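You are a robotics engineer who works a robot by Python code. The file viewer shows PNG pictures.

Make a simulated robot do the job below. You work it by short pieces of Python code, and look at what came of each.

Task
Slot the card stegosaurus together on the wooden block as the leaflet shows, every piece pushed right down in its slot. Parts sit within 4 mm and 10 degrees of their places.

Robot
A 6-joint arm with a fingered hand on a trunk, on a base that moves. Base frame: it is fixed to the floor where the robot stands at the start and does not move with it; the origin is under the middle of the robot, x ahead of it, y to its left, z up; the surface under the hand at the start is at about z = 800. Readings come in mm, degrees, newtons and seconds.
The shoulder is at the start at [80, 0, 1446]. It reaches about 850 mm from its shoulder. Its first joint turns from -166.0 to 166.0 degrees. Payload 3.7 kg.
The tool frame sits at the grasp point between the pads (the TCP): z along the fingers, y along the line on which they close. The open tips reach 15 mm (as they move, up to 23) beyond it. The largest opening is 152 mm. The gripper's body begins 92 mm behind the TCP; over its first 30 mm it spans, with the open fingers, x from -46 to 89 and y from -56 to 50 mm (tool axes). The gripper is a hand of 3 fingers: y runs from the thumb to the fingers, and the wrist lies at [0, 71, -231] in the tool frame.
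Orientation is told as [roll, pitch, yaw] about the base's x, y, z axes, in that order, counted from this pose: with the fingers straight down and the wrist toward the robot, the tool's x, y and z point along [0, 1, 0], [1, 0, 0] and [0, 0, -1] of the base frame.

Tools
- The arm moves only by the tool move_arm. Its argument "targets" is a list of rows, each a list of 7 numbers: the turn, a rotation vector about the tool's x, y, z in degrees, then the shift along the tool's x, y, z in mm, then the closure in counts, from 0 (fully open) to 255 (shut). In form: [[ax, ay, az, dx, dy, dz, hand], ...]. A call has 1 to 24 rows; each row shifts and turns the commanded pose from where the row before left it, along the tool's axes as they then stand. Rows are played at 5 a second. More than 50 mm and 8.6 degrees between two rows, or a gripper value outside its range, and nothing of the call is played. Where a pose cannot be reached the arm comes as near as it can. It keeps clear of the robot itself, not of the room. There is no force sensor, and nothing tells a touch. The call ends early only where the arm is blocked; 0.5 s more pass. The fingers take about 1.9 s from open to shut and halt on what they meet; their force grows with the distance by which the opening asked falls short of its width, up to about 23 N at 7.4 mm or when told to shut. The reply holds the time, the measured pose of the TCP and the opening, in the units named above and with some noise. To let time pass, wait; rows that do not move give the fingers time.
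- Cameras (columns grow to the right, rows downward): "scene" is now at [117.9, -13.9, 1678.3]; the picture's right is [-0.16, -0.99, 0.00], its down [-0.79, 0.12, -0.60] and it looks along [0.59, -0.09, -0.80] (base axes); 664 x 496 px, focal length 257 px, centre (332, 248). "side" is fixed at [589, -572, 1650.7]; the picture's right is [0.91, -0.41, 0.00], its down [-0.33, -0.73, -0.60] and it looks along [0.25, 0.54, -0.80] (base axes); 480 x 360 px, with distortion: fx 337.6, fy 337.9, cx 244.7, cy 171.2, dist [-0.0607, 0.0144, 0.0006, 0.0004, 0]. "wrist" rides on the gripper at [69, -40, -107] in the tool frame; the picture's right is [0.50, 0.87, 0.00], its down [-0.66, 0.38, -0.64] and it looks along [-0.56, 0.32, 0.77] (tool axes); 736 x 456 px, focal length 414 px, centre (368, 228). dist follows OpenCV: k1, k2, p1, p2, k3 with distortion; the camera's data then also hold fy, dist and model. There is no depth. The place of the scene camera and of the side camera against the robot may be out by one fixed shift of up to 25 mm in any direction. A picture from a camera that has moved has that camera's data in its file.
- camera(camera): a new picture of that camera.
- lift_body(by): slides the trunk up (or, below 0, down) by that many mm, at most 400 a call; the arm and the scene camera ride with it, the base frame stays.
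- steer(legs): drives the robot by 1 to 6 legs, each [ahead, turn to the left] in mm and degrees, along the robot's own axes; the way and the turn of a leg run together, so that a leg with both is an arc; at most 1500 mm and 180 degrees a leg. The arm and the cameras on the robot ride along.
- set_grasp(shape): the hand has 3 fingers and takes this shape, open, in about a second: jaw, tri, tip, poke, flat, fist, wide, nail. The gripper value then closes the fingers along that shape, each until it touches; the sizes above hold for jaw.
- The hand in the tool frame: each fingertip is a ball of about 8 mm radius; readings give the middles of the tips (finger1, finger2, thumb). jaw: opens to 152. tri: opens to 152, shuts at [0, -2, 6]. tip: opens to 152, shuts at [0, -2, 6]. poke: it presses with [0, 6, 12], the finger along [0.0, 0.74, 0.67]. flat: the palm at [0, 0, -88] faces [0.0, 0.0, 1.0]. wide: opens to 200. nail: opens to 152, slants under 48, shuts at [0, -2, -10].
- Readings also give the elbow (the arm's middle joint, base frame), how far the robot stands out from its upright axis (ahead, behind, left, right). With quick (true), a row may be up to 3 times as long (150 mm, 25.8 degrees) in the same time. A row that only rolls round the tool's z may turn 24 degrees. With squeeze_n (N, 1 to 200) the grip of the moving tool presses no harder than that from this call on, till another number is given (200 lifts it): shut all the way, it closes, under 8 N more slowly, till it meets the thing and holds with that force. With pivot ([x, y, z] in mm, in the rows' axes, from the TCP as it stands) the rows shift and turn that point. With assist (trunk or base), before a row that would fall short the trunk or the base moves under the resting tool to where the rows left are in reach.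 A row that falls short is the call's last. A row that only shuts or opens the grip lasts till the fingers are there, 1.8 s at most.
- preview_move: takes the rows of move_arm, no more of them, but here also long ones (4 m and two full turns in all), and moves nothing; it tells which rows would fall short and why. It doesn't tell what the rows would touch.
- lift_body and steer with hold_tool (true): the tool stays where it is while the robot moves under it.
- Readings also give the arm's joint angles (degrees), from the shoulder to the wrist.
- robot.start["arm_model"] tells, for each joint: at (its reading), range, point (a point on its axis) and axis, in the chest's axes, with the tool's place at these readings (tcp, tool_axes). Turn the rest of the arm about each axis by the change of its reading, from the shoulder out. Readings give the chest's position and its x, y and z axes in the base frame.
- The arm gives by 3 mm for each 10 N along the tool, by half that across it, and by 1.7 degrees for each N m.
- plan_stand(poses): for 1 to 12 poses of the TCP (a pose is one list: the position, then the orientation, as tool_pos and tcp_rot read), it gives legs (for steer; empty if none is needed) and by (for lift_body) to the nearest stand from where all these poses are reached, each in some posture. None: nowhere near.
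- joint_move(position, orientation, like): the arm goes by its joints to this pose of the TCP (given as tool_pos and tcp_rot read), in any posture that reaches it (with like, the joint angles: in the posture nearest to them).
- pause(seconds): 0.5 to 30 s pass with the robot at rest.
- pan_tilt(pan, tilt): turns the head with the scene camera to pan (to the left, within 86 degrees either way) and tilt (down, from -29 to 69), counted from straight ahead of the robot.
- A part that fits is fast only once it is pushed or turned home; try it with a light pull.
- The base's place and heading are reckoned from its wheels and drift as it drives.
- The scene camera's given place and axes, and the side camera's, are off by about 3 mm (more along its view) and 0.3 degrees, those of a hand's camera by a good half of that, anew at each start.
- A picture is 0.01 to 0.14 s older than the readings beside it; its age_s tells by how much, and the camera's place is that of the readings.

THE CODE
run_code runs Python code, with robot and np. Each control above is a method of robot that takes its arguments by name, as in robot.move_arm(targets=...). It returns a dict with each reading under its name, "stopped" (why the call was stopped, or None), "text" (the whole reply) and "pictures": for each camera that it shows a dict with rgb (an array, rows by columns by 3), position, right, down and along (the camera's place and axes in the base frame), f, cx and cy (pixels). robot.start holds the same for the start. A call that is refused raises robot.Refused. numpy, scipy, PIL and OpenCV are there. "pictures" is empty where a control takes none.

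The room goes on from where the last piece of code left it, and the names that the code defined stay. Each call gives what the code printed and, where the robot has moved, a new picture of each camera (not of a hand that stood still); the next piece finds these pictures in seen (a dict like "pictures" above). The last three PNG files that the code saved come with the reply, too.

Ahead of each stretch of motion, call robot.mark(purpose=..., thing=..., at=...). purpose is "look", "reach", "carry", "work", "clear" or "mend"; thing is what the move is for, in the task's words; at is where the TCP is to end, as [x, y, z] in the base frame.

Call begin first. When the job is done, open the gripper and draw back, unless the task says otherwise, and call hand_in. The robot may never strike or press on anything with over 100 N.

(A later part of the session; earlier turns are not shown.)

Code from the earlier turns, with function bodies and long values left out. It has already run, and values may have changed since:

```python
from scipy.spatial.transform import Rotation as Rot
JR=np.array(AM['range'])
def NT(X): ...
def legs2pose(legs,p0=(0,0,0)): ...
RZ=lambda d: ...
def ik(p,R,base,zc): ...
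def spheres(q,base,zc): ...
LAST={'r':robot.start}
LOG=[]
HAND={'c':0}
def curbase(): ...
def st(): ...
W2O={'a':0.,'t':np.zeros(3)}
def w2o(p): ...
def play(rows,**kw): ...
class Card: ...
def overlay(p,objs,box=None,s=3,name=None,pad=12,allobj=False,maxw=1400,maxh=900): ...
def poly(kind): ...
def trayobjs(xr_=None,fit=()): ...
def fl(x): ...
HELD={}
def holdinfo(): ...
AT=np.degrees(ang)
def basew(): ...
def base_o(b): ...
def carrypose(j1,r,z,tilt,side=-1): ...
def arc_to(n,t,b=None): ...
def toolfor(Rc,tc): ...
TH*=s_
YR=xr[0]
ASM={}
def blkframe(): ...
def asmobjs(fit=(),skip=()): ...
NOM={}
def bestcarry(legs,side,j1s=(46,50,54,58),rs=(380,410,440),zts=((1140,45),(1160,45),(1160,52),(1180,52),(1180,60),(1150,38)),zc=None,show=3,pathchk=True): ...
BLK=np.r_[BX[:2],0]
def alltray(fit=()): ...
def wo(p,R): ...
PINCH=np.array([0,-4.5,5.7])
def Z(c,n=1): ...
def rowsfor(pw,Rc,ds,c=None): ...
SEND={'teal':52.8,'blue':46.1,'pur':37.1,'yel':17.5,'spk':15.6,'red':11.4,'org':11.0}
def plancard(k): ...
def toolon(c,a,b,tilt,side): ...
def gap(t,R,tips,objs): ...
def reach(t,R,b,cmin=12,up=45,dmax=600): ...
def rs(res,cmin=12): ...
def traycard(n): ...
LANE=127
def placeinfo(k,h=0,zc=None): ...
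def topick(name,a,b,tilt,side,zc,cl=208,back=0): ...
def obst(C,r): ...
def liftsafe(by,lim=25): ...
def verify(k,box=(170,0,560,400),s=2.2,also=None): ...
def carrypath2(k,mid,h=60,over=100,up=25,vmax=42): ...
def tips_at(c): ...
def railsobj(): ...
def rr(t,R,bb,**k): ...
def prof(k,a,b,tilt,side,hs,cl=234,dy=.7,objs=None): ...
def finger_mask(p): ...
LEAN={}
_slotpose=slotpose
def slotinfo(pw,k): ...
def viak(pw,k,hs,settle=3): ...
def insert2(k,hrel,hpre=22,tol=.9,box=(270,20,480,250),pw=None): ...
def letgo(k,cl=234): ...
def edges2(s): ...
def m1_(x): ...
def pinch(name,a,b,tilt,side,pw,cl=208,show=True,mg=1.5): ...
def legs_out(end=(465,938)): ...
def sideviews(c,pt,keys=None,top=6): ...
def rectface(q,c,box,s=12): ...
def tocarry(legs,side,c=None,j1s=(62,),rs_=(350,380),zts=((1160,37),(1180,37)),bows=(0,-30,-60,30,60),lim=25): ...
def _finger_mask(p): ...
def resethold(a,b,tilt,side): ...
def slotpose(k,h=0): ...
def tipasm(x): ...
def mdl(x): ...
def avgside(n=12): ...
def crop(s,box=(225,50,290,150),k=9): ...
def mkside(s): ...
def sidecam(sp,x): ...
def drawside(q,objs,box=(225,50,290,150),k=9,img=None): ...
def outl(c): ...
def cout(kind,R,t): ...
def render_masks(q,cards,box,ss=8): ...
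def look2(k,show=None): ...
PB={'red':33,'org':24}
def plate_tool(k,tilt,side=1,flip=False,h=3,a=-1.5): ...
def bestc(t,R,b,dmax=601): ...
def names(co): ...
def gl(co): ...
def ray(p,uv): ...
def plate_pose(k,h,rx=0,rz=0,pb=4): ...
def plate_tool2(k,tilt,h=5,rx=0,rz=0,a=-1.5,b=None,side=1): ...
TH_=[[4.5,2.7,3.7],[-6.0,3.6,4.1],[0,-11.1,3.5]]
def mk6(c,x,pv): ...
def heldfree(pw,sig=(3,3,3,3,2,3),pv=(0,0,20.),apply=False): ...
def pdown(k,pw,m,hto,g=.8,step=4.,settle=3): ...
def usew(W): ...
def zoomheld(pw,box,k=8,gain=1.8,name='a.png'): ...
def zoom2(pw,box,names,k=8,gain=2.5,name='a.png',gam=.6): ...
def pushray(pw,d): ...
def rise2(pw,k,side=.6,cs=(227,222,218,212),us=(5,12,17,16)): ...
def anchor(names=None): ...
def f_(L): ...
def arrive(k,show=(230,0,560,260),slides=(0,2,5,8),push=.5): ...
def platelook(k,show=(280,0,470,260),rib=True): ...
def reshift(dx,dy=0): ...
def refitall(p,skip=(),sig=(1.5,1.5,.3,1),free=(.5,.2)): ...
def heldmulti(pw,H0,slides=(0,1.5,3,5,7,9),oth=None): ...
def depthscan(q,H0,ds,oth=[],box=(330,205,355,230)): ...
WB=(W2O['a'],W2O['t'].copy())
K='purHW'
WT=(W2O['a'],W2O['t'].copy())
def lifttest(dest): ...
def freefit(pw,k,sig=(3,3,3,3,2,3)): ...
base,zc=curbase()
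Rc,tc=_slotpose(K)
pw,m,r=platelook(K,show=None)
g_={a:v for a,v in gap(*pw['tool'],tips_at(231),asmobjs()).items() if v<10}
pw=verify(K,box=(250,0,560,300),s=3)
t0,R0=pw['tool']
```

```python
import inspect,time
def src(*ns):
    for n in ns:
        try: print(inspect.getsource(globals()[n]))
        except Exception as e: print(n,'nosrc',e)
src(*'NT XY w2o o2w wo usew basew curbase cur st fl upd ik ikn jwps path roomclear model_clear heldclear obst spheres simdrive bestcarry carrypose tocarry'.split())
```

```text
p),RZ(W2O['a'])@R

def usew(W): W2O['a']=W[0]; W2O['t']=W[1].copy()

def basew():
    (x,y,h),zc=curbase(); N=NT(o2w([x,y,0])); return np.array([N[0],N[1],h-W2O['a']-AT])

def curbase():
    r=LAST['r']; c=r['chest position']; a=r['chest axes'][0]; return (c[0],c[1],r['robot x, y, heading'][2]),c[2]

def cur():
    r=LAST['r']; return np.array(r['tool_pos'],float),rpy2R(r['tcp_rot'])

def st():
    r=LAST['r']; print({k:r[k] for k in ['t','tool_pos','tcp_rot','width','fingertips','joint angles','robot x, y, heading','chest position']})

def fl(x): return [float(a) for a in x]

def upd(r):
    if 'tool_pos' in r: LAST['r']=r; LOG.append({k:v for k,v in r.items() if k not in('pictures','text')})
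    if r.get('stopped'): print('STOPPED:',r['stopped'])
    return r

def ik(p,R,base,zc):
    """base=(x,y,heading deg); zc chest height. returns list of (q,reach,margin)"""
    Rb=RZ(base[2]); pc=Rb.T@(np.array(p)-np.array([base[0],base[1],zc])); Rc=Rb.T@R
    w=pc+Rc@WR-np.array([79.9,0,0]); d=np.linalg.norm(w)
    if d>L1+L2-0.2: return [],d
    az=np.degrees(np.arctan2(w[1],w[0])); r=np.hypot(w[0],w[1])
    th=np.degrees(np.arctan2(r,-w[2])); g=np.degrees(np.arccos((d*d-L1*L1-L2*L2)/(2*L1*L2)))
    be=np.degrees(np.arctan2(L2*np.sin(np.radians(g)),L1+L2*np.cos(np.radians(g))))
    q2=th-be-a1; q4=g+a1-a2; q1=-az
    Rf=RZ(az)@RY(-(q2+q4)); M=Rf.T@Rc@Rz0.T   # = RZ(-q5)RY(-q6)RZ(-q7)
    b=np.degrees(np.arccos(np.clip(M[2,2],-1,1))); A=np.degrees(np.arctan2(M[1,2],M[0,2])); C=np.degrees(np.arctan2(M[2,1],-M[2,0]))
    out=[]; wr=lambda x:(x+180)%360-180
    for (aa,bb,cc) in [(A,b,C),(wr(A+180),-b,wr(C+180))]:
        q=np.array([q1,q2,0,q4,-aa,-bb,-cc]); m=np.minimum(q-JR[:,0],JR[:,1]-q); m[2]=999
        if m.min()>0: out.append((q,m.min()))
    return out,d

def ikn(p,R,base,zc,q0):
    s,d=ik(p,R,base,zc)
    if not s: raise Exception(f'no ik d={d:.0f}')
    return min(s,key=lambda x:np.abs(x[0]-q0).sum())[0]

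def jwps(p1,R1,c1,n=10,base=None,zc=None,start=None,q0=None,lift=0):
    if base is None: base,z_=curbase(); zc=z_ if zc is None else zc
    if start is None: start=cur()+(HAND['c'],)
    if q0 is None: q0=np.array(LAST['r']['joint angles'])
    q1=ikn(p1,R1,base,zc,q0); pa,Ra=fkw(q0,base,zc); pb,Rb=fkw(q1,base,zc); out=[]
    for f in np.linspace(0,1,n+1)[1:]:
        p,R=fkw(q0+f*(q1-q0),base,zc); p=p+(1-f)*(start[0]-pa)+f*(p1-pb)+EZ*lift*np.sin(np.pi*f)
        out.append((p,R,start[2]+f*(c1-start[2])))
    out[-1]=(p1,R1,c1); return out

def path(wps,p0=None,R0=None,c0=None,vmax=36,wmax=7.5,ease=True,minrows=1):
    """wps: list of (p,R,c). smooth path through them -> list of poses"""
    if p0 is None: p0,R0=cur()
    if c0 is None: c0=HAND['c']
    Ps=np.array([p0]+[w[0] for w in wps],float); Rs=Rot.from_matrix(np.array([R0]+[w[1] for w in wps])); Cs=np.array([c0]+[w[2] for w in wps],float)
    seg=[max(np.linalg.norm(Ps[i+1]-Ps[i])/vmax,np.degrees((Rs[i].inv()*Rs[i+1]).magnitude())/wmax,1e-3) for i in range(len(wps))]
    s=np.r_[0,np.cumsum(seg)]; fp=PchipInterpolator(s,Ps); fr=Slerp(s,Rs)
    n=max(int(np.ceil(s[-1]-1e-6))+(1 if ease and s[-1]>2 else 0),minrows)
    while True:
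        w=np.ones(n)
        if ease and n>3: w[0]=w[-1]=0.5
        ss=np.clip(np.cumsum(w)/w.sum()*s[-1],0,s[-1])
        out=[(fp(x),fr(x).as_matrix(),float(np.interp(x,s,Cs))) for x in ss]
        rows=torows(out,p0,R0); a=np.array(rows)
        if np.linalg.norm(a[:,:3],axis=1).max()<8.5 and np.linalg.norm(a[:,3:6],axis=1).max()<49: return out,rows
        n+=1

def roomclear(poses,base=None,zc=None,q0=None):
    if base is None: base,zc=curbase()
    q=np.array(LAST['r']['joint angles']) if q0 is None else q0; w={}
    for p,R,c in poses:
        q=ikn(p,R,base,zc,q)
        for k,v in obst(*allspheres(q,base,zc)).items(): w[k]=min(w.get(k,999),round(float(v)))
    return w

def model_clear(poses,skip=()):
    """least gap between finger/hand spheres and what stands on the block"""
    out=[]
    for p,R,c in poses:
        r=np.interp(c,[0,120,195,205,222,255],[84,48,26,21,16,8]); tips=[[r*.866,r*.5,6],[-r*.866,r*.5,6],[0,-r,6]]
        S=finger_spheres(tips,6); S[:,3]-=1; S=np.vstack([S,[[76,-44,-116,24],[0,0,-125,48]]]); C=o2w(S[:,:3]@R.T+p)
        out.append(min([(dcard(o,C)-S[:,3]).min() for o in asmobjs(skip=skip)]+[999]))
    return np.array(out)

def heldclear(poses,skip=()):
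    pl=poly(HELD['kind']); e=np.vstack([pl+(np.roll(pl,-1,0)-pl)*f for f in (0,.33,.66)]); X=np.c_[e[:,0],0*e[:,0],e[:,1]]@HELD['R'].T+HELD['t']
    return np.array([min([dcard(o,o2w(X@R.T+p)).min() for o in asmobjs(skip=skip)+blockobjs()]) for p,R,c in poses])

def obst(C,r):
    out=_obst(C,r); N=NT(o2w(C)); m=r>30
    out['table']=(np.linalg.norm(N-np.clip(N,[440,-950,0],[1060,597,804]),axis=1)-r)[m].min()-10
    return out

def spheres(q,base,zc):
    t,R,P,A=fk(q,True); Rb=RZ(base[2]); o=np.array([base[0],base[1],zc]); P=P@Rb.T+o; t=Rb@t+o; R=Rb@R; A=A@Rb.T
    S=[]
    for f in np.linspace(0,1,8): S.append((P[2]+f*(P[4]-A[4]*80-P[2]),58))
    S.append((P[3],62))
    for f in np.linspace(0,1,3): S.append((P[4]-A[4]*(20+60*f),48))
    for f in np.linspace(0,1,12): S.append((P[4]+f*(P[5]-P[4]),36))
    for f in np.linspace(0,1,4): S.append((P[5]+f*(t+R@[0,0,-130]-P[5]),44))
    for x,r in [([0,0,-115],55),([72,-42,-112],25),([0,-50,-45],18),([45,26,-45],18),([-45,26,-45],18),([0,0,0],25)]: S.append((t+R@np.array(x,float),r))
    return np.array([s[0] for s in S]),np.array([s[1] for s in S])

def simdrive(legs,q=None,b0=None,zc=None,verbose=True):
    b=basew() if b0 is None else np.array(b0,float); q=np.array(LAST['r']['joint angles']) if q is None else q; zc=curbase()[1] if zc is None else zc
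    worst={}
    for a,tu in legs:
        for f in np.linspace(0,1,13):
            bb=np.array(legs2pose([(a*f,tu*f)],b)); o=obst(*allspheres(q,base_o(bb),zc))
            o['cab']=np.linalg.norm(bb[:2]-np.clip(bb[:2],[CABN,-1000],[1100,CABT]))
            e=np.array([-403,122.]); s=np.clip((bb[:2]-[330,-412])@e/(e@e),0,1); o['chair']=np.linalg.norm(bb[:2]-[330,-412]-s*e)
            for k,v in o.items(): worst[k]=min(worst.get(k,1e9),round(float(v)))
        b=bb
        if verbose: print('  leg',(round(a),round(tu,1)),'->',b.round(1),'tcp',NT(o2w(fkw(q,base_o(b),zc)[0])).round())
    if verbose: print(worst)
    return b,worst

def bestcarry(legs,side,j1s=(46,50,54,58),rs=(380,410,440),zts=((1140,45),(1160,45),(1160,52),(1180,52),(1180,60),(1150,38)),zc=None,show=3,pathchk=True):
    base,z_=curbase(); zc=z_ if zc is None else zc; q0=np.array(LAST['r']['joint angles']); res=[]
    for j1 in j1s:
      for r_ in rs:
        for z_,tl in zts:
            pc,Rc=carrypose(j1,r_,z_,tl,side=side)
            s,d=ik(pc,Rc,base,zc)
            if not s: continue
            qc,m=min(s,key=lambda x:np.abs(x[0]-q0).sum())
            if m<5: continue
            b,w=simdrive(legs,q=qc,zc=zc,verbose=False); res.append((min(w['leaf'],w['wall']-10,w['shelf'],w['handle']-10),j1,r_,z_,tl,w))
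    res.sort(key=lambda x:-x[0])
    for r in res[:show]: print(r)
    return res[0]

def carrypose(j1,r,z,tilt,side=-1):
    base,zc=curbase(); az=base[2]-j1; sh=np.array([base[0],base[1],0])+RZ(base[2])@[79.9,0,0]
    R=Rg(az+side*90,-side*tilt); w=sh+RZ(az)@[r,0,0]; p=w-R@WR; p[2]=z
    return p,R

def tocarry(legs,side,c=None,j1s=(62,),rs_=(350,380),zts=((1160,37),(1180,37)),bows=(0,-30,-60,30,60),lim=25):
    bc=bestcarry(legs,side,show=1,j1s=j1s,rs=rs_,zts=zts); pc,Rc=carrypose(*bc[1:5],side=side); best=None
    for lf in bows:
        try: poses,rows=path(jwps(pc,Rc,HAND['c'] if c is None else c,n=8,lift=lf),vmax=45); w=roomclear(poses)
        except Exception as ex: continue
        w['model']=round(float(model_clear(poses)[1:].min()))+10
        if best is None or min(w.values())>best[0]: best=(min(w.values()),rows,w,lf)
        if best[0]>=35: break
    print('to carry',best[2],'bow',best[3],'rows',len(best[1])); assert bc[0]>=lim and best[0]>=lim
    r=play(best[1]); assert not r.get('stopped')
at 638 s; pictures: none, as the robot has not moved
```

```python
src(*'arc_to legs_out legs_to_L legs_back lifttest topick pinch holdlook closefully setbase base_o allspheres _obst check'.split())
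for k,v in ASM.items(): print(k,v[0],v[2].round(1),Rot.from_matrix(NOM[k][0].T@v[1]).as_rotvec(degrees=True).round(1) if k in NOM else '')
print(W2O,WT,WB); print(PB,SEND,PINCH); st()
for n in('o1','o2'):
    c=traycard(n); print(n,NT(c.t).round(1),c.R.round(3).tolist())
```

```text
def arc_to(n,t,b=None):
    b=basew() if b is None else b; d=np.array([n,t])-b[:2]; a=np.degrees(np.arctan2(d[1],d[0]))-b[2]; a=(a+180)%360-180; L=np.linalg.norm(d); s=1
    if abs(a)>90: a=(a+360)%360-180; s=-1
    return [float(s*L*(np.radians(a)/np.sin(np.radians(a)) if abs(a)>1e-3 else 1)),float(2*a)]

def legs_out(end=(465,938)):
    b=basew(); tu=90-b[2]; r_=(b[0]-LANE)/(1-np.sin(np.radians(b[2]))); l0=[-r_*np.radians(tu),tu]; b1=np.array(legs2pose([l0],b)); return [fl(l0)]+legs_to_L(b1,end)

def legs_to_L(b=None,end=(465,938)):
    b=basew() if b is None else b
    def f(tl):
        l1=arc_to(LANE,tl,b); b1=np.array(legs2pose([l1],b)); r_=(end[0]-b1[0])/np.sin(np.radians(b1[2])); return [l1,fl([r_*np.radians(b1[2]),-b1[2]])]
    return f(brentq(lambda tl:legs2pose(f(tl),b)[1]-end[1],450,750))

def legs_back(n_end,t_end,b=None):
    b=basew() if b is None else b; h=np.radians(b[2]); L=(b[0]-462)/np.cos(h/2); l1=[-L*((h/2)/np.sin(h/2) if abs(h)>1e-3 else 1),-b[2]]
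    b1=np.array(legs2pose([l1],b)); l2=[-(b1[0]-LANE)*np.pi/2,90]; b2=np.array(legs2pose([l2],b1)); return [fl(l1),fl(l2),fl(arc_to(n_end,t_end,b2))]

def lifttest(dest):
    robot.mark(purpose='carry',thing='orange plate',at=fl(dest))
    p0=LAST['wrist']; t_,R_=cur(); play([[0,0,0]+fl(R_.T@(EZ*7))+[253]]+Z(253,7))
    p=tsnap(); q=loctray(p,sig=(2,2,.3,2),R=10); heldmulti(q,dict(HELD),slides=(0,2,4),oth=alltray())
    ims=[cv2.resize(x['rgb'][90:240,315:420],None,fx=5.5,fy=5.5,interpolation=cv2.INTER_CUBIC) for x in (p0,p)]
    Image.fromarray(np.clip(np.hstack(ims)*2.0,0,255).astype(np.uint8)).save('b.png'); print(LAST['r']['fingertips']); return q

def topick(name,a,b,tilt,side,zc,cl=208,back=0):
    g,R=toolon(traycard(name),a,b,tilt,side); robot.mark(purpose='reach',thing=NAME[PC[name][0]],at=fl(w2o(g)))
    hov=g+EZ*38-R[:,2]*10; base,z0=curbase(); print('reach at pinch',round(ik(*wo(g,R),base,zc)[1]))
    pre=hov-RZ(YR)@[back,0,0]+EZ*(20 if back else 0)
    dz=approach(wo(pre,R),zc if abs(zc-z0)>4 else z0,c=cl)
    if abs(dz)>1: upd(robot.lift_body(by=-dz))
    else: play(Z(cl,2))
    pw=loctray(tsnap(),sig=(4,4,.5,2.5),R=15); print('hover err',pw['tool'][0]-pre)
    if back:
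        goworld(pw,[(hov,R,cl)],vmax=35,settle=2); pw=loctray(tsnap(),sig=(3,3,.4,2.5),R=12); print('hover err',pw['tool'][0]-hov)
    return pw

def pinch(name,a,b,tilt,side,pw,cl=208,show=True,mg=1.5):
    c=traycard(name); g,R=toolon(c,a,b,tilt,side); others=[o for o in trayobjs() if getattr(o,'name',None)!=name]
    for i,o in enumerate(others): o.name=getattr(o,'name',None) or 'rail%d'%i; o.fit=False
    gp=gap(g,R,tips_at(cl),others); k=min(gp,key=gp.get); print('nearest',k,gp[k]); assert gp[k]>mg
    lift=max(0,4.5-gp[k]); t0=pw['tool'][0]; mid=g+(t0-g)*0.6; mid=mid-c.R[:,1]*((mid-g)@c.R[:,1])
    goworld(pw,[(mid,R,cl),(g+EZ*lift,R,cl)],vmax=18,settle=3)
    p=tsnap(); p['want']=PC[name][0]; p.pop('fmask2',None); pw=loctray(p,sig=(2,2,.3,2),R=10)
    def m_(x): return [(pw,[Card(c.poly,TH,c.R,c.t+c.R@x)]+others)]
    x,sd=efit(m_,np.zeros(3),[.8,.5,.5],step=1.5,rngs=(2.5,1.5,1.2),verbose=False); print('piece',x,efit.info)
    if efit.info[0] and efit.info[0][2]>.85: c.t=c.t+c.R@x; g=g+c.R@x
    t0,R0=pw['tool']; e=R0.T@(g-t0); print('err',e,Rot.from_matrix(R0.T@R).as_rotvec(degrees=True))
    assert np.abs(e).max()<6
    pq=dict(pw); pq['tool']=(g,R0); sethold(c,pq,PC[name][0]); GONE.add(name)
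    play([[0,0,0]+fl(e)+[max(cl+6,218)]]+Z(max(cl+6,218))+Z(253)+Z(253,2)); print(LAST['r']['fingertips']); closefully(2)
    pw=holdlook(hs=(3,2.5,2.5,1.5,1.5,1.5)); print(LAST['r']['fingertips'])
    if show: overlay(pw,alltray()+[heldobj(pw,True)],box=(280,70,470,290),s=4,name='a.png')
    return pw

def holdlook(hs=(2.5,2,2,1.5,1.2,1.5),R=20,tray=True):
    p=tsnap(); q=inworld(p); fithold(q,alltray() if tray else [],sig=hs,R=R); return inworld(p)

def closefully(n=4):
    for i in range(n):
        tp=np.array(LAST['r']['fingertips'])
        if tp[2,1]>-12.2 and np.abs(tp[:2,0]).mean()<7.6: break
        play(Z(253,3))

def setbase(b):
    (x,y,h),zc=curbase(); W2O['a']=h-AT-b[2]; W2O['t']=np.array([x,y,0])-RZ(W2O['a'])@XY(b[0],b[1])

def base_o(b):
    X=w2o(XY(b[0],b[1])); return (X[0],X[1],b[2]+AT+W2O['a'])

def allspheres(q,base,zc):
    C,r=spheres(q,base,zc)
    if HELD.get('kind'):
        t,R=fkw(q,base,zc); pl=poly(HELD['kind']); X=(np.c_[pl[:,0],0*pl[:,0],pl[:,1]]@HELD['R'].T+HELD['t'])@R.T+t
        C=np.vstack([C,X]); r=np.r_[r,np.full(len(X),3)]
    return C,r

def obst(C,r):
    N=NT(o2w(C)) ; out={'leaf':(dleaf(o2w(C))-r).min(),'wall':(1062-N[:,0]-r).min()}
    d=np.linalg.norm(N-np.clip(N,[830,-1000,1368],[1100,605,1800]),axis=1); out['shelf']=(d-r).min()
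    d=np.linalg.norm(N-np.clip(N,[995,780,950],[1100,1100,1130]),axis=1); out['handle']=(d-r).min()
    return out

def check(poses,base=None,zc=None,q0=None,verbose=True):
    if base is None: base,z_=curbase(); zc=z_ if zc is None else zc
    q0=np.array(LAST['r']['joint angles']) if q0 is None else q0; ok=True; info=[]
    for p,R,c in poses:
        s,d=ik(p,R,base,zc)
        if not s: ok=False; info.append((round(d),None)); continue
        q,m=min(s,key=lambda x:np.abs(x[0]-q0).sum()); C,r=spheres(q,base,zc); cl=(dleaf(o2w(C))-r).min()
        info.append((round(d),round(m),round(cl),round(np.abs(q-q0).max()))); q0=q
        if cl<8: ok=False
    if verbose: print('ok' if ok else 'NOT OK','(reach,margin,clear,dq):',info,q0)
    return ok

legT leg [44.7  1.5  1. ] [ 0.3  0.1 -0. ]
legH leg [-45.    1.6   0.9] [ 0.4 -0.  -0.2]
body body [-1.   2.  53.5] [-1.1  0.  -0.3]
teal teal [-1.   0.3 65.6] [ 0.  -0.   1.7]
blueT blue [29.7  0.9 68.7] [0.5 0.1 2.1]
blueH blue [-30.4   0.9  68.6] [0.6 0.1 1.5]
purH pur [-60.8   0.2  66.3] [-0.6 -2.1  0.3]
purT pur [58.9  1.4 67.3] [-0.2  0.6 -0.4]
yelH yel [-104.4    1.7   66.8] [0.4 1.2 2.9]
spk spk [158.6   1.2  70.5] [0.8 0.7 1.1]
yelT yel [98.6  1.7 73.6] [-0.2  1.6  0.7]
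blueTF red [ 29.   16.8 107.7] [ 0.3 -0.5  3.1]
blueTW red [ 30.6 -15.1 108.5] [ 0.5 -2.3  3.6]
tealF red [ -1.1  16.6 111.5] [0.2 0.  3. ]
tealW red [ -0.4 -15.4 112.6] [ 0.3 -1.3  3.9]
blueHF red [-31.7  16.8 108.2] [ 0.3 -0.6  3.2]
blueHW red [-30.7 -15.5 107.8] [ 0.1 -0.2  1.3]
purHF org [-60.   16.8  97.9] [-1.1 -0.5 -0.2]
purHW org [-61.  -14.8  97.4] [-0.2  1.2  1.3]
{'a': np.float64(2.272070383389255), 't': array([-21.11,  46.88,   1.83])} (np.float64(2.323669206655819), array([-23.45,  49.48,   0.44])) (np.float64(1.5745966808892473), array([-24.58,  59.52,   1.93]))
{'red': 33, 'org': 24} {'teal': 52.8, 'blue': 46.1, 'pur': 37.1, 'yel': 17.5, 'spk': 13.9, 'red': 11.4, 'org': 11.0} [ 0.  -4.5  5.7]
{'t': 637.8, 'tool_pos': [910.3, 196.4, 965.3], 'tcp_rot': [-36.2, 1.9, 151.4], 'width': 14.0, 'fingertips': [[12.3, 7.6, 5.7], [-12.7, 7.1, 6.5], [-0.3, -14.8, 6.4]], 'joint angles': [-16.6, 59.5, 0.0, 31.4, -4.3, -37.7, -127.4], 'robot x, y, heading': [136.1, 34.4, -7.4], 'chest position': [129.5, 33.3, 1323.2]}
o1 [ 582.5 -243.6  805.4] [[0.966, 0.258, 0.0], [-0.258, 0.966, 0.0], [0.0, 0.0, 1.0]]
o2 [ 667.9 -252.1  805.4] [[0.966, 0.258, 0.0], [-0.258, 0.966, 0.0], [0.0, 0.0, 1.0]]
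at 638 s; pictures: none, as the robot has not moved
```

```python
print(K, HAND, AT, YR, BLK, NT(BLK))
for n in('o1','o2'): print(n,traycard(n).t)
rise2(pw,K,side=0)
pw=verify(K); WB=(W2O['a'],W2O['t'].copy()); st()
```

```text
purHW {'c': 231} -9.204726191216935 -14.938660447494293 [955.81 174.59   0.  ] [915.58 325.23   0.  ]
o1 [ 536.03 -333.64  805.44]
o2 [ 618.93 -355.73  805.44]
5 {'purHW': 3.9}
17 {}
34 {}
50 {}
block fit [(1159, 0.32, 0.91)] shift [-1.53  3.52 -0.31 -0.37  0.06  0.01]
refit 15 [(1128, 0.28, 0.91)] [ 0.43  0.46 -0.16 -0.22 -0.08  0.05  0.   -0.   -0.24] body at [-0.99  1.89 53.5 ]
coarse [0.96] fit [(90, 0.16, 0.99)]
purHW change [ 0.35 -1.56  1.02 -0.2  -0.36  1.44] sd [0.26 1.11 0.21 0.43 0.12 0.67] -> at [-61.17 -15.06  98.89] rot [-0.06 -0.33  2.29] off [-1.52  0.74  1.19]
{'t': 639.1, 'tool_pos': [907.8, 199.8, 1015.2], 'tcp_rot': [-36.2, 2.1, 151.5], 'width': 25.9, 'fingertips': [[17.3, 11.2, 5.2], [-18.3, 9.9, 5.5], [0.3, -21.7, 5.8]], 'joint angles': [-16.8, 58.7, 0.0, 44.1, -3.8, -49.5, -128.2], 'robot x, y, heading': [136.1, 34.4, -7.4], 'chest position': [129.5, 33.3, 1323.2]}
at 639 s; pictures: scene, wrist, side, a.png
```

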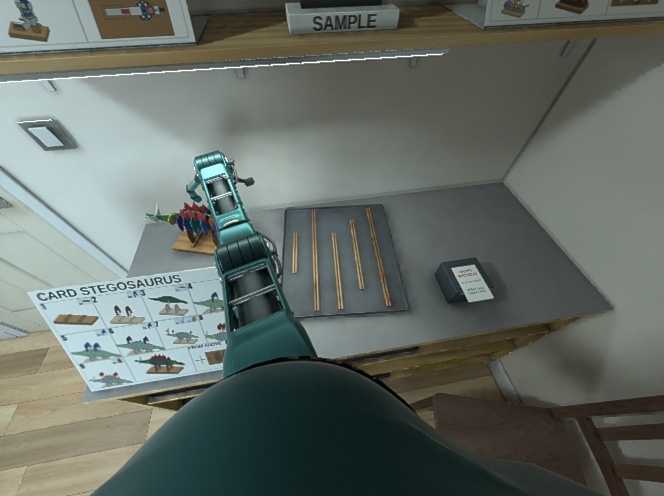

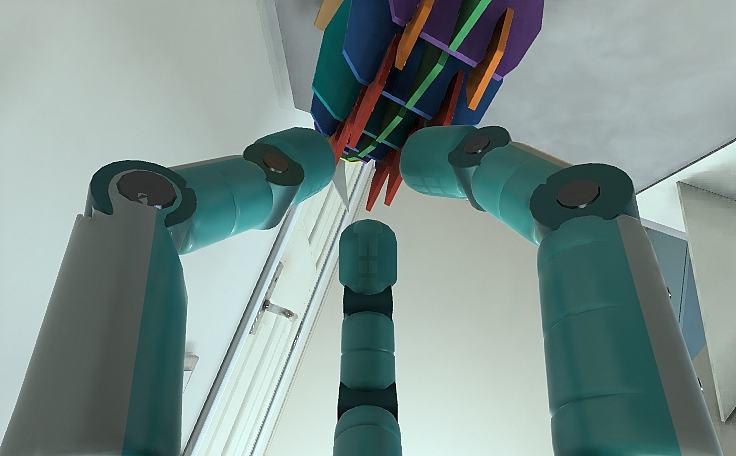

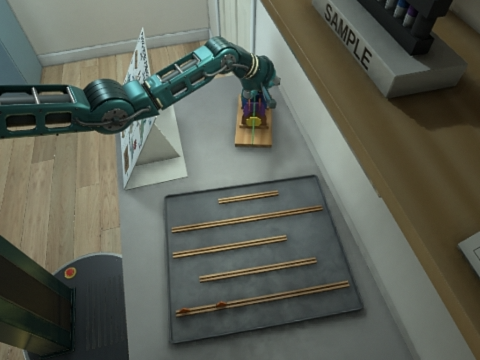

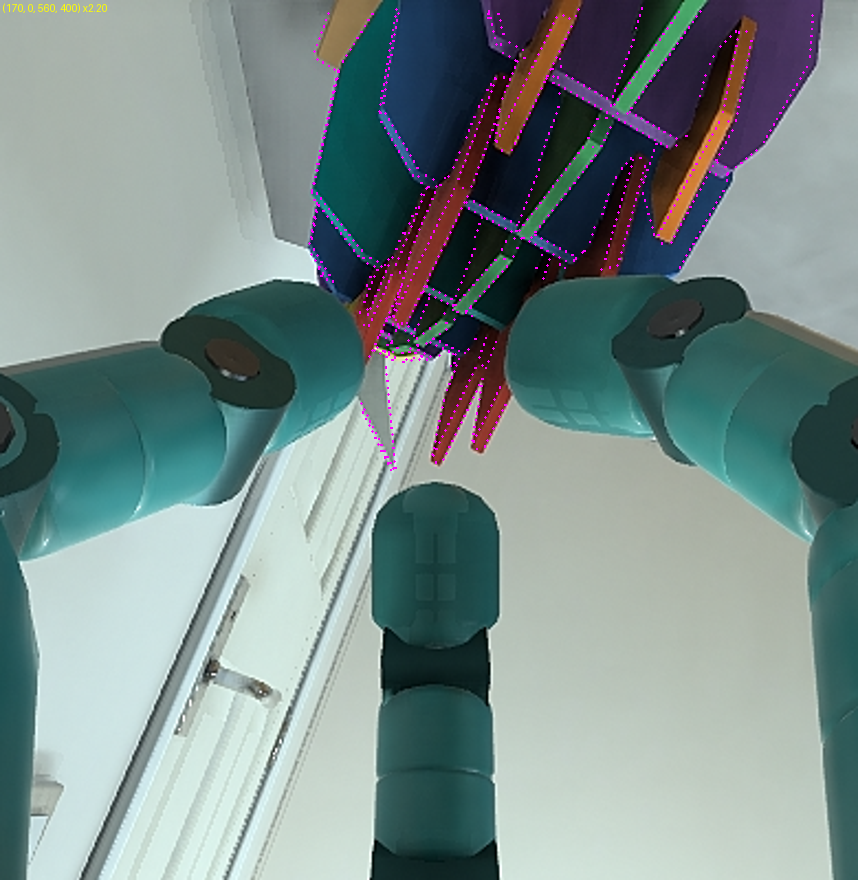

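```python
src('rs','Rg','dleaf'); print(JR)
for k in('purTF','purTW'):
  for side,flip in((-1,True),(1,True),(-1,False),(1,False)):
    for tilt in(25,37,50):
        t,R=plate_tool(k,tilt,side=side,flip=flip,h=7)
        g=gap(t,R,tips_at(231),asmobjs()); mg=min(g,key=g.get)
        Rb,tb=blkframe()
        print(k,side,flip,tilt,'z',(Rb.T@R[:,2]).round(2),'y',(Rb.T@R[:,1]).round(2),mg,g[mg])
```

```text
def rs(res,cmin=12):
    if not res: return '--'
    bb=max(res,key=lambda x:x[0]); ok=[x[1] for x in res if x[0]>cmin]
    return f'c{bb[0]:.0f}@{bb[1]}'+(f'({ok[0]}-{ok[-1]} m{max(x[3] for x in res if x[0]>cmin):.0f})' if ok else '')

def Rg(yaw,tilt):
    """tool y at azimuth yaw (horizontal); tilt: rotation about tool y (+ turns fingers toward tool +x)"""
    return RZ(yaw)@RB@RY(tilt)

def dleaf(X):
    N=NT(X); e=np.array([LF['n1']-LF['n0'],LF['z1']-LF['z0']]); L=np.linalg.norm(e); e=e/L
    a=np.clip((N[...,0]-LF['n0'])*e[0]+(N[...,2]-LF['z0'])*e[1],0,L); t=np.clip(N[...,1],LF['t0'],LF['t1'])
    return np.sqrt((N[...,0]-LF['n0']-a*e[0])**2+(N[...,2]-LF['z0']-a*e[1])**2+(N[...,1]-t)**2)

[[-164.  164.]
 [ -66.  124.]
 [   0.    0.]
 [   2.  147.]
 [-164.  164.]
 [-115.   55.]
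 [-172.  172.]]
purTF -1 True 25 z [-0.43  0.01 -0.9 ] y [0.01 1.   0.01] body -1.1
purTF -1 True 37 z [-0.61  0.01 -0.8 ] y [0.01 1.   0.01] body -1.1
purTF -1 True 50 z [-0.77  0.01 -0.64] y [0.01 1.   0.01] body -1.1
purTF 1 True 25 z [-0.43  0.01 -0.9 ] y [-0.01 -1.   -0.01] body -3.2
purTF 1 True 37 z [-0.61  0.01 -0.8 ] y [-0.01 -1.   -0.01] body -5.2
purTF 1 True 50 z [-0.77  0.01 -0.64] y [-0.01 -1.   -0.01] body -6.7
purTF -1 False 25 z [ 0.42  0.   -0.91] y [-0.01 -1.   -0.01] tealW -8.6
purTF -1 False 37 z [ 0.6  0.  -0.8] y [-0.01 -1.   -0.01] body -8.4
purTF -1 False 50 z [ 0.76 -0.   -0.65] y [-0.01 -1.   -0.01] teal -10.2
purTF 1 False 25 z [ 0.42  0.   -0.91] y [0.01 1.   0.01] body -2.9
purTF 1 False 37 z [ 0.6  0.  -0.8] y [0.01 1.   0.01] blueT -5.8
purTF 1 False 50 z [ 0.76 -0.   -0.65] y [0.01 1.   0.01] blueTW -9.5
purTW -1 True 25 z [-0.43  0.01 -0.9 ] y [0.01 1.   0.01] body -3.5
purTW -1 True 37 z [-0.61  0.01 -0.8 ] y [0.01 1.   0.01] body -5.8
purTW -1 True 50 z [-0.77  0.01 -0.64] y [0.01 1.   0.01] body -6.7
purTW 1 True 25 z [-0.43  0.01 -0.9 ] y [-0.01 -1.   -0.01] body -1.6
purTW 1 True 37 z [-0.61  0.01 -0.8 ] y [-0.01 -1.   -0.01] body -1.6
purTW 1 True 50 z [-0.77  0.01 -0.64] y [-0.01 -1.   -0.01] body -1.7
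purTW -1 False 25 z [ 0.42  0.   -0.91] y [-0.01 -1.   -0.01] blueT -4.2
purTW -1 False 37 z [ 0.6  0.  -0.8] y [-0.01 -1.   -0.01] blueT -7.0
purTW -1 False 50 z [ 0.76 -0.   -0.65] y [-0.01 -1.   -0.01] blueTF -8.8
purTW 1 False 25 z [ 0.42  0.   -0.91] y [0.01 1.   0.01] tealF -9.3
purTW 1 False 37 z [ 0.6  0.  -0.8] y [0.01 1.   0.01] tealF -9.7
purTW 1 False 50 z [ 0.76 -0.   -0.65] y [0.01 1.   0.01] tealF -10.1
at 639 s; pictures: none, as the robot has not moved
```

```python
def scanstand(side,tilt,stands,h=7):
    out=[]
    for b in stands:
        r=[]
        for k in('purTF','purTW'):
            t,R=plate_tool(k,tilt,side=side,flip=True,h=h); x=reach(t,R,b,up=0,dmax=598)
            r.append(max(x,key=lambda y:min(y[0],60)+min(y[3],25)) if x else None)
        out.append((b,r))
    return out
stands=[(n,t,h) for n,t,h in [(160,500,0),(160,600,0),(160,700,0),(160,800,0),(200,850,0),(300,880,0),(400,910,0),(460,920,0),(520,920,-14),(600,920,-28),(680,920,-40)]]
for side in(-1,1):
  for tilt in(30,37,45):
    print('side',side,'tilt',tilt)
    for b,r in scanstand(side,tilt,stands):
        if any(r): print('  ',b,[None if x is None else (round(x[0]),x[1],round(x[2]),round(x[3]),x[4].round().astype(int).tolist()) for x in r])
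```

```text
side -1 tilt 30
   (400, 910, 0) [(73, 1050, 570, 30, [44, 77, 0, 54, -5, -83, 142]), (43, 1250, 597, 25, [42, 66, 0, 35, -7, -53, 147])]
   (460, 920, 0) [(73, 1100, 528, 26, [49, 65, 0, 73, -1, -89, 138]), (43, 1370, 594, 31, [47, 52, 0, 38, -3, -42, 141])]
   (520, 920, -14) [(73, 1200, 476, 26, [39, 46, 0, 91, 2, -89, 136]), (43, 1460, 586, 36, [36, 40, 0, 44, 1, -35, 136])]
   (600, 920, -28) [(73, 1260, 431, 27, [31, 32, 0, 104, 7, -88, 131]), (43, 1470, 543, 44, [28, 26, 0, 67, 7, -45, 128])]
   (680, 920, -40) [(73, 1290, 397, 26, [27, 23, 0, 113, 13, -89, 125]), (43, 1470, 505, 53, [24, 17, 0, 81, 14, -51, 119])]
side -1 tilt 37
   (400, 910, 0) [(69, 1050, 557, 33, [41, 73, 0, 61, -10, -82, 139]), (39, 1220, 585, 26, [40, 63, 0, 45, -13, -57, 146])]
   (460, 920, 0) [(69, 1070, 518, 25, [47, 65, 0, 77, -6, -90, 135]), (39, 1310, 568, 30, [45, 49, 0, 55, -9, -52, 142])]
   (520, 920, -14) [(69, 1170, 462, 26, [36, 46, 0, 95, -3, -89, 133]), (39, 1380, 545, 34, [34, 35, 0, 66, -6, -50, 138])]
   (600, 920, -28) [(69, 1230, 413, 26, [28, 32, 0, 109, 2, -89, 129]), (39, 1470, 541, 41, [26, 23, 0, 68, -1, -39, 131])]
   (680, 920, -40) [(69, 1260, 376, 26, [25, 23, 0, 118, 8, -89, 123]), (39, 1470, 503, 52, [21, 14, 0, 82, 8, -44, 120])]
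side -1 tilt 45
   (400, 910, 0) [(65, 1050, 545, 35, [39, 69, 0, 66, -17, -80, 136]), (35, 1160, 572, 28, [38, 63, 0, 53, -20, -62, 144])]
   (460, 920, 0) [(62, 1050, 507, 27, [44, 63, 0, 81, -12, -88, 131]), (35, 1250, 548, 32, [43, 48, 0, 65, -16, -58, 140])]
   (520, 920, -14) [(65, 1140, 449, 27, [33, 45, 0, 99, -10, -88, 129]), (35, 1320, 518, 35, [32, 34, 0, 77, -14, -55, 137])]
   (600, 920, -28) [(65, 1190, 394, 26, [26, 32, 0, 114, -4, -89, 125]), (35, 1380, 491, 40, [23, 21, 0, 86, -8, -51, 132])]
   (680, 920, -40) [(65, 1250, 363, 26, [22, 19, 0, 121, 3, -83, 120]), (35, 1460, 499, 49, [18, 11, 0, 84, -1, -37, 123])]
side 1 tilt 30
   (600, 920, -28) [(-11, 1400, 594, 6, [21, 49, 0, 37, -44, -109, -26]), None]
   (680, 920, -40) [(-11, 1470, 579, 11, [14, 36, 0, 49, -45, -104, -28]), (-41, 1460, 597, 14, [12, 44, 0, 35, -44, -101, -22])]
side 1 tilt 37
   (600, 920, -28) [(-18, 1410, 595, 8, [18, 47, 0, 37, -48, -107, -19]), None]
   (680, 920, -40) [(-18, 1470, 577, 12, [11, 33, 0, 50, -49, -103, -22]), (-48, 1460, 594, 14, [9, 41, 0, 37, -48, -101, -17])]
side 1 tilt 45
   (600, 920, -28) [(-26, 1410, 595, 10, [16, 45, 0, 36, -53, -105, -11]), (-56, 1350, 595, 5, [14, 51, 0, 37, -54, -110, -16])]
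   (680, 920, -40) [(-26, 1470, 579, 14, [9, 31, 0, 49, -54, -101, -13]), (-56, 1460, 596, 16, [7, 39, 0, 36, -53, -99, -8])]
at 639 s; pictures: none, as the robot has not moved
```

```python
usew(WT); b=basew(); print('base',b)
for name in('o2','o1'):
    c=traycard(name); others=[o for o in trayobjs() if getattr(o,'name',None)!=name]
    for i,o in enumerate(others): o.name=getattr(o,'name',None) or 'rail%d'%i
    for tilt in(30,37,45,50):
        g,R=toolon(c,-2,28.5,tilt,-1); gp=gap(g,R,tips_at(212),others); k=min(gp,key=gp.get)
        x=reach(g,R,b,up=0,dmax=601); 
        print(name,tilt,k,gp[k],rs(x,20), None if not x else max(x,key=lambda y:min(y[0],60)+min(y[3],25))[4].round())
usew(WB)
def ptool(k,tilt,h,a,b_):
    Rc,tc=_slotpose(k,h); c=Card(poly('org'),TH,Rc@RZ(180),tc); return toolon(c,a,b_,tilt,-1)
for k,ko in(('purTF','purTW'),('purTW','purTF')):
    oc=plancard(ko)
    for tilt in(30,37,45):
        for h in(7,9.5):
            t,R=ptool(k,tilt,h,-2,28.5); print(k,tilt,h,{a:v for a,v in gap(t,R,tips_at(231),asmobjs()+[oc]).items() if v<7},'| shut',{a:v for a,v in gap(t,R,TH_,asmobjs()+[oc]).items() if v<5})
print(poly('org').round(1).tolist())
```

```text
base [153.78   2.26  -0.52]
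o2 30 rail7 5.1 c70@1440(1270-1440 m33) [ 45.  28.   0.  51.  48. -89.  33.]
o2 37 rail7 3.6 c61@1450(1240-1450 m34) [ 47.  24.   0.  56.  52. -89.  29.]
o2 45 rail7 2.2 c50@1440(1190-1440 m34) [ 50.  28.   0.  35.  59. -79.   7.]
o2 50 rail7 1.5 c43@1430(1150-1430 m35) [ 51.  25.   0.  38.  62. -80.   3.]
o1 30 rail7 5.1 c70@1470(1350-1470 m25) [ 54.  19.   0.  52.  45. -90.  22.]
o1 37 rail7 3.7 c61@1470(1330-1470 m27) [ 57.  17.   0.  50.  50. -88.  14.]
o1 45 rail7 2.2 c50@1470(1300-1470 m29) [ 60.  17.   0.  45.  55. -86.   2.]
o1 50 rail7 1.5 c43@1470(1270-1470 m30) [ 62.  18.   0.  40.  58. -85.  -6.]
purTF 30 7 {'body': 2.3, 'purT': 4.7, 'blueTF': 4.3, 'purTW': 5.3} | shut {}
purTF 30 9.5 {'body': 4.3, 'blueTF': 5.2, 'purTW': 6.6} | shut {}
purTF 37 7 {'body': 2.4, 'purT': 4.3, 'blueTF': 5.3, 'purTW': 5.7} | shut {'purT': 4.5}
purTF 37 9.5 {'body': 4.2, 'purT': 5.6, 'blueTF': 6.3, 'purTW': 6.8} | shut {}
purTF 45 7 {'body': 2.3, 'purT': 2.7, 'blueTF': 6.7, 'purTW': 6.1} | shut {'purT': 3.6}
purTF 45 9.5 {'body': 4.1, 'purT': 3.8} | shut {}
purTW 30 7 {'body': -0.4, 'purT': 4.9, 'blueTW': 3.4} | shut {'body': 3.4}
purTW 30 9.5 {'body': 1.8, 'purT': 6.4, 'blueTW': 4.1} | shut {}
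purTW 37 7 {'body': -1.9, 'purT': 3.6, 'blueTW': 4.2} | shut {'body': 2.7, 'purT': 4.5}
purTW 37 9.5 {'body': 0.3, 'purT': 5.0, 'blueTW': 5.1} | shut {'body': 4.8}
purTW 45 7 {'body': -3.5, 'purT': 1.9, 'blueTW': 5.4} | shut {'body': 2.0, 'purT': 3.6}
purTW 45 9.5 {'body': -1.3, 'purT': 3.2, 'blueTW': 6.4} | shut {'body': 4.0}
[[1.8, 11.0], [1.8, 3.3], [3.4, 0.0], [10.0, 0.0], [11.9, 22.1], [0.0, 40.9], [-11.9, 22.1], [-10.0, 0.0], [-3.4, 0.0], [-1.8, 3.3], [-1.8, 11.0]]
at 639 s; pictures: none, as the robot has not moved
```

```python
for end in((465,938),(500,935)):
    legs=legs_out(end); print(end,np.round(legs,1).tolist())
    for zc in(1323,1360):
        print('zc',zc); bestcarry(legs,-1,j1s=(50,56,62),rs=(350,380,410),zts=((1140,34),(1160,34),(1180,34)),zc=zc,show=2)
for bb in[(465,925,0),(490,925,0),(440,945,2),(500,915,-3)]:
    for k in('purTF','purTW'):
        for h in(7,45):
            t,R=ptool(k,34,h,-1.8,28.5); print(bb,k,h,rs(reach(t,R,bb,up=0,dmax=599),25),end=' | ')
        print()
```

```text
(465, 938) [[-44.7, 90.0], [634.0, 0.0], [530.9, -90.0]]
zc 1323
Traceback (most recent call last):
  File "code310", line 4, in <module>
    print('zc',zc); bestcarry(legs,-1,j1s=(50,56,62),rs=(350,380,410),zts=((1140,34),(1160,34),(1180,34)),zc=zc,show=2)
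                    ~~~~~~~~~^^^^^^^^^^^^^^^^^^^^^^^^^^^^^^^^^^^^^^^^^^^^^^^^^^^^^^^^^^^^^^^^^^^^^^^^^^^^^^^^^^^^^^^^^^
  File "code68", line 15, in bestcarry
    return res[0]
           ~~~^^^
IndexError: list index out of range
at 639 s; pictures: none, as the robot has not moved
```

```python
base,_=curbase()
for zc in(1323,1380,1440,1470):
    for r_,z_,tl in((350,1140,34),(380,1140,34),(410,1140,34),(380,1140,45),(380,1160,45),(450,1140,34),(380,1120,34)):
        pc,Rc=carrypose(62,r_,z_,tl,side=-1); s,d=ik(pc,Rc,base,zc); print(zc,r_,z_,tl,round(d),[(q.round().astype(int).tolist(),round(m)) for q,m in s])
print([ (l['t'],round(l['chest position'][2]),l['joint angles'],l['robot x, y, heading']) for i,l in enumerate(LOG) if i and abs(l['robot x, y, heading'][1]-LOG[i-1]['robot x, y, heading'][1])>150])
```

```text
1323 350 1140 34 350 []
1323 380 1140 34 380 []
1323 410 1140 34 410 [([62, 45, 0, 110, 44, -113, 111], 2)]
1323 380 1140 45 381 [([62, 39, 0, 117, 42, -106, 104], 9)]
1323 380 1160 45 380 [([62, 42, 0, 117, 43, -108, 106], 7)]
1323 450 1140 34 450 [([62, 49, 0, 99, 43, -108, 106], 7)]
1323 380 1120 34 380 [([62, 40, 0, 117, 45, -115, 113], 0)]
1380 350 1140 34 353 [([62, 32, 0, 124, 44, -113, 111], 2)]
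1380 380 1140 34 383 [([62, 35, 0, 116, 43, -110, 108], 5)]
1380 410 1140 34 413 [([62, 38, 0, 109, 42, -107, 105], 8)]
1380 380 1140 45 388 [([62, 31, 0, 115, 41, -99, 97], 16)]
1380 380 1160 45 384 [([62, 34, 0, 116, 41, -101, 100], 14)]
1380 450 1140 34 453 [([62, 42, 0, 98, 41, -103, 101], 12)]
1380 380 1120 34 386 [([62, 32, 0, 116, 42, -108, 106], 7)]
1440 350 1140 34 367 [([62, 23, 0, 121, 42, -105, 103], 10)]
1440 380 1140 34 395 [([62, 27, 0, 113, 41, -102, 101], 13)]
1440 410 1140 34 424 [([62, 31, 0, 106, 41, -100, 98], 15)]
1440 380 1140 45 404 [([62, 24, 0, 111, 40, -90, 90], 25)]
1440 380 1160 45 398 [([62, 26, 0, 113, 40, -93, 93], 22)]
1440 450 1140 34 463 [([62, 36, 0, 95, 40, -95, 95], 20)]
1440 380 1120 34 401 [([62, 25, 0, 112, 41, -100, 98], 15)]
1470 350 1140 34 377 [([62, 20, 0, 118, 41, -101, 99], 14)]
1470 380 1140 34 405 [([62, 24, 0, 111, 41, -98, 97], 17)]
1470 410 1140 34 433 [([62, 28, 0, 104, 40, -96, 95], 19)]
1470 380 1140 45 415 [([62, 21, 0, 108, 40, -86, 86], 29)]
1470 380 1160 45 407 [([62, 23, 0, 110, 40, -89, 89], 26)]
1470 450 1140 34 471 [([62, 34, 0, 93, 40, -92, 91], 23)]
1470 380 1120 34 412 [([62, 22, 0, 109, 40, -95, 94], 20)]
[(24.6, 1446, [54.8, 25.3, 0.0, 112.6, 39.7, -86.7, 87.3], [591.1, 850.6, -11.3]), (66.7, 1447, [58.0, 33.3, 0.0, 96.8, -40.1, -86.2, -86.8], [151.2, 40.4, 83.0]), (86.0, 1445, [62.2, 29.0, 0.0, 104.3, -41.1, -77.5, -79.1], [574.1, 859.0, -10.1]), (121.5, 1447, [62.1, 30.6, 0.0, 102.2, 40.7, -88.5, 88.1], [212.0, 430.4, 85.1]), (125.3, 1447, [62.1, 30.6, 0.0, 102.1, 40.7, -88.5, 88.1], [127.4, -23.3, 80.9]), (147.6, 1446, [62.4, 26.3, 0.0, 121.5, 42.7, -107.5, 104.8], [567.9, 903.8, -7.9]), (174.4, 1447, [62.1, 26.5, 0.0, 114.1, 40.5, -98.0, 96.3], [129.3, 139.3, 82.5]), (345.5, 1446, [61.7, 30.7, 0.0,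 115.0, -41.6, -103.9, -102.4], [597.1, 886.5, -11.2]), (368.2, 1447, [62.1, 24.2, 0.0, 120.6, -41.8, -103.4, -101.8], [121.3, 83.8, 82.8]), (393.7, 1446, [61.5, 26.5, 0.0, 122.6, -42.5, -106.7, -104.5], [550.8, 896.8, -8.8]), (417.6, 1445, [62.2, 27.3, 0.0, 121.8, -41.7, -106.5, -104.7], [111.6, 199.3, 82.0]), (532.0, 1316, [20.5, 51.4, 0.0, 89.2, -39.9, -96.6, -95.7], [116.3, 55.2, -103.9])]
at 639 s; pictures: none, as the robot has not moved
```

```python
def legs_out2(th=110,tc=600,r=338,b=None):
    b=basew() if b is None else b; tu=90-b[2]; r_=(b[0]-LANE)/(1-np.sin(np.radians(b[2]))); l0=[-r_*np.radians(tu),tu]; b1=np.array(legs2pose([l0],b))
    l1=arc_to(LANE,tc,b1); b2=np.array(legs2pose([l1],b1)); return [fl(l0),fl(l1),fl([r*np.radians(th+b2[2]-90),-(th+b2[2]-90)])]
def at(t,R,bb,zc):
    bo=base_o(bb); s,d=ik(*wo(t,R),bo,zc)
    if not s: return f'd{d:.0f} --'
    q,m=max(s,key=lambda x:x[1]); o=obst(*spheres(q,bo,zc)); k=min(o,key=o.get); return f'd{d:.0f} m{m:.0f} {k}{o[k]:.0f} sh{o["shelf"]:.0f}'
usew(WT); TL=34
for zc in(1400,1420,1440):
    print('zc',zc,[at(*toolon(traycard(n),-1.8,28.5,TL,-1),basew(),zc) for n in('o2','o1')])
    legs=legs_out2(); print(np.round(legs,1).tolist(),np.round(legs2pose(legs,basew())))
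    bestcarry(legs,-1,j1s=(50,56,62),rs=(350,380,410),zts=((1140,34),(1160,34),(1180,34),(1160,42)),zc=zc,show=2)
    for bb in[(580,917,-20),(550,945,-18),(610,900,-23)]:
        print('   ',bb,[at(*ptool(k,TL,h,-1.8,28.5),bb,zc) for k in('purTF','purTW') for h in(7,60)])
```

```text
zc 1400 ['d568 m25 table65 sh405', 'd523 m14 table65 sh444']
[[-41.9, 90.5], [624.3, 0.0], [648.9, -110.0]] [581. 918. -20.]
(52, 62, 350, 1160, 42, {'leaf': 59, 'wall': 165, 'shelf': 52, 'handle': 148, 'table': 234, 'cab': 306, 'chair': 312})
(52, 62, 380, 1160, 42, {'leaf': 53, 'wall': 147, 'shelf': 52, 'handle': 130, 'table': 242, 'cab': 306, 'chair': 312})
    (580, 917, -20) ['d491 m43 wall71 sh174', 'd467 m42 wall70 sh121', 'd514 m40 wall40 sh175', 'd490 m40 wall40 sh122']
    (550, 945, -18) ['d528 m42 wall71 sh174', 'd505 m42 wall70 sh121', 'd551 m40 wall40 sh175', 'd529 m40 wall40 sh122']
    (610, 900, -23) ['d463 m45 wall71 sh174', 'd437 m43 wall70 sh121', 'd485 m42 wall40 sh175', 'd460 m41 wall40 sh122']
zc 1420 ['d581 m29 table65 sh405', 'd538 m17 table65 sh444']
[[-41.9, 90.5], [624.3, 0.0], [648.9, -110.0]] [581. 918. -20.]
(52, 62, 350, 1160, 42, {'leaf': 65, 'wall': 165, 'shelf': 52, 'handle': 148, 'table': 244, 'cab': 306, 'chair': 312})
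(52, 62, 380, 1160, 42, {'leaf': 64, 'wall': 147, 'shelf': 52, 'handle': 130, 'table': 251, 'cab': 306, 'chair': 312})
    (580, 917, -20) ['d502 m43 wall71 sh174', 'd476 m43 wall70 sh121', 'd524 m41 wall40 sh175', 'd499 m40 wall40 sh122']
    (550, 945, -18) ['d538 m43 wall71 sh174', 'd513 m42 wall70 sh121', 'd560 m40 wall40 sh175', 'd537 m40 wall40 sh122']
    (610, 900, -23) ['d474 m45 wall71 sh174', 'd446 m44 wall70 sh121', 'd495 m42 wall40 sh175', 'd469 m42 wall40 sh122']
zc 1440 ['d594 m34 table65 sh405', 'd552 m20 table65 sh444']
[[-41.9, 90.5], [624.3, 0.0], [648.9, -110.0]] [581. 918. -20.]
(52, 62, 350, 1160, 42, {'leaf': 65, 'wall': 165, 'shelf': 52, 'handle': 148, 'table': 256, 'cab': 306, 'chair': 312})
(52, 62, 380, 1160, 42, {'leaf': 65, 'wall': 147, 'shelf': 52, 'handle': 130, 'table': 263, 'cab': 306, 'chair': 312})
    (580, 917, -20) ['d513 m44 wall71 sh174', 'd485 m43 wall70 sh121', 'd534 m41 wall40 sh175', 'd508 m40 wall40 sh122']
    (550, 945, -18) ['d548 m43 wall71 sh174', 'd522 m42 wall70 sh121', 'd570 m40 wall40 sh174', 'd545 m40 wall40 sh122']
    (610, 900, -23) ['d486 m46 wall71 sh174', 'd457 m44 wall70 sh121', 'd507 m42 wall40 sh175', 'd478 m42 wall40 sh122']
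at 639 s; pictures: none, as the robot has not moved
```

```python
PICK=('o2',-1.8,28.5,34,-1); K='purTF'
g,R=toolon(traycard('o2'),*PICK[1:]); robot.mark(purpose='reach',thing='orange plate',at=fl(w2o(g)))
usew(WB); liftsafe(1418-curbase()[1]); usew(WT)
pw=topick(*PICK,curbase()[1],cl=212); st()
overlay(pw,alltray(('all','rails')),s=1.8,name='a.png')
```

```text
trunk 1323 by 95 {'leaf': 57, 'wall': 103, 'shelf': 44, 'handle': 496, 'table': 247}
reach at pinch 577
approach {'leaf': 129, 'wall': 101, 'shelf': 48, 'handle': 504, 'table': 111, 'model': 110} bow 0 end [ 47.  23.   0.  67.  50. -96.  38.] {'leaf': 303, 'wall': 378, 'shelf': 365, 'handle': 1024, 'table': 111}
coarse [0.96, 0.91] fit [(820, 0.16, 1.0)]
tray shift [-2.08  0.9  -0.1  -1.96] sd [0.08 0.02 0.01 0.05] base [156.73   0.82  -0.42] dz -1.5
hover err [-1.2  -0.1   5.34]
{'t': 649.6, 'tool_pos': [596.2, -283.2, 889.9], 'tcp_rot': [34.2, -0.2, -102.6], 'width': 25.9, 'fingertips': [[17.3, 11.2, 5.2], [-18.3, 9.9, 5.5], [0.3, -21.7, 5.8]], 'joint angles': [47.2, 22.5, 0.0, 67.8, 50.2, -96.6, 38.3], 'robot x, y, heading': [136.1, 34.4, -7.4], 'chest position': [130.7, 33.2, 1415.9]}
at 650 s; pictures: scene, wrist, side, a.png
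```

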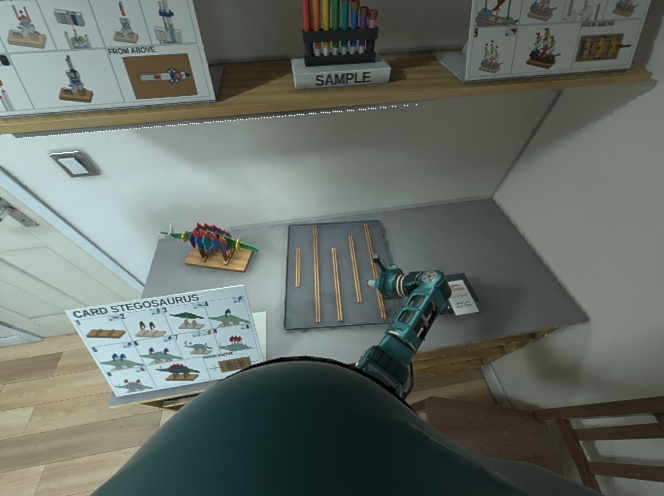

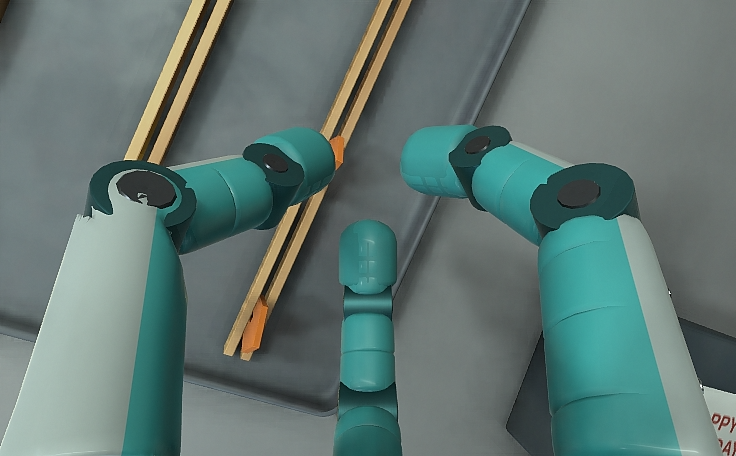

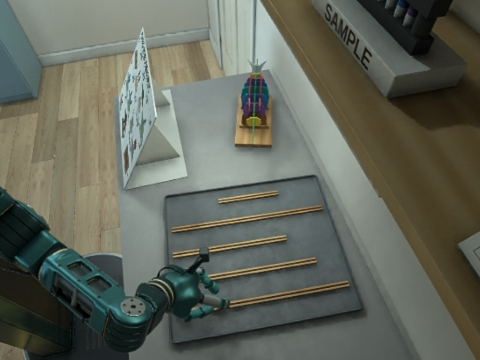

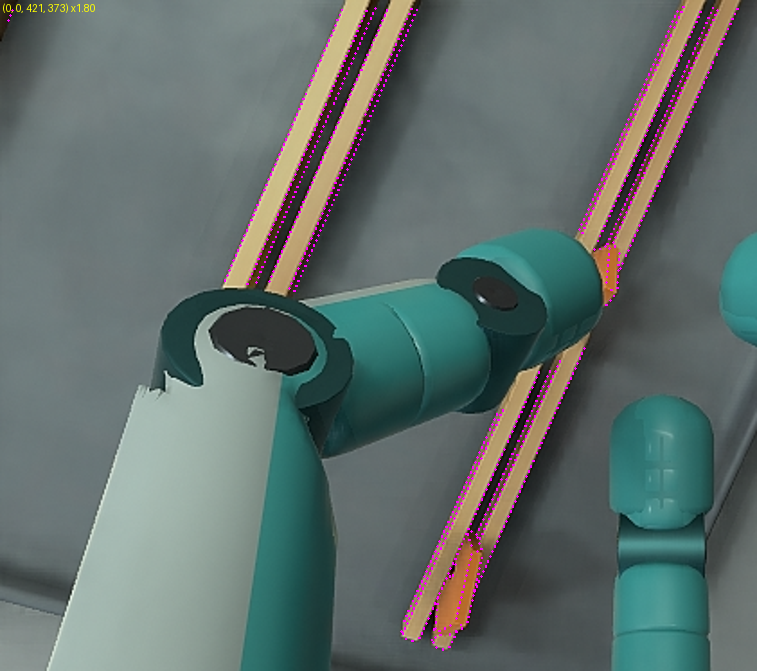

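```python
pw=pinch(*PICK,pw,cl=212); st()
p=LAST['wrist']; zoom2(pw,(300,130,430,260),[],k=6,gain=1.3,name='b.png',gam=.9)
```

```text
nearest rail7 4.2
coarse [0.95] fit [(1065, 0.16, 0.99)]
tray shift [ 0.67 -1.31 -0.03 -0.03] sd [0.05 0.01 0.01 0.03] base [155.76   1.76  -0.39] dz -1.5
piece [0.   0.13 0.  ] [(129, 0.19, 1.0)]
err [-0.   -0.39  1.29] [0.13 0.18 0.24]
[[6.2, 2.0, 5.0], [-4.5, 3.3, 4.1], [0.1, -10.5, 6.3]]
held fit [(35, 0.07, 0.76)] q 0.91 change [-0.49  1.41 -0.29 -0.66 -1.22  0.78] | pinch in card [-1.15  1.21 27.72], normal in tool [0.003, -1.0, 0.008], tilt 35.2
[[6.2, 2.0, 5.0], [-4.5, 3.3, 4.1], [0.1, -10.5, 6.3]]
{'t': 653.3, 'tool_pos': [603.3, -284.6, 838.0], 'tcp_rot': [33.7, -0.1, -102.5], 'width': 3.9, 'fingertips': [[6.2, 2.0, 5.0], [-4.5, 3.3, 4.1], [0.1, -10.5, 6.3]], 'joint angles': [46.3, 26.9, 0.0, 49.0, 49.7, -86.9, 28.1], 'robot x, y, heading': [136.1, 34.4, -7.4], 'chest position': [130.8, 33.2, 1415.9]}
at 653 s; pictures: scene, wrist, side, a.png, b.png
```

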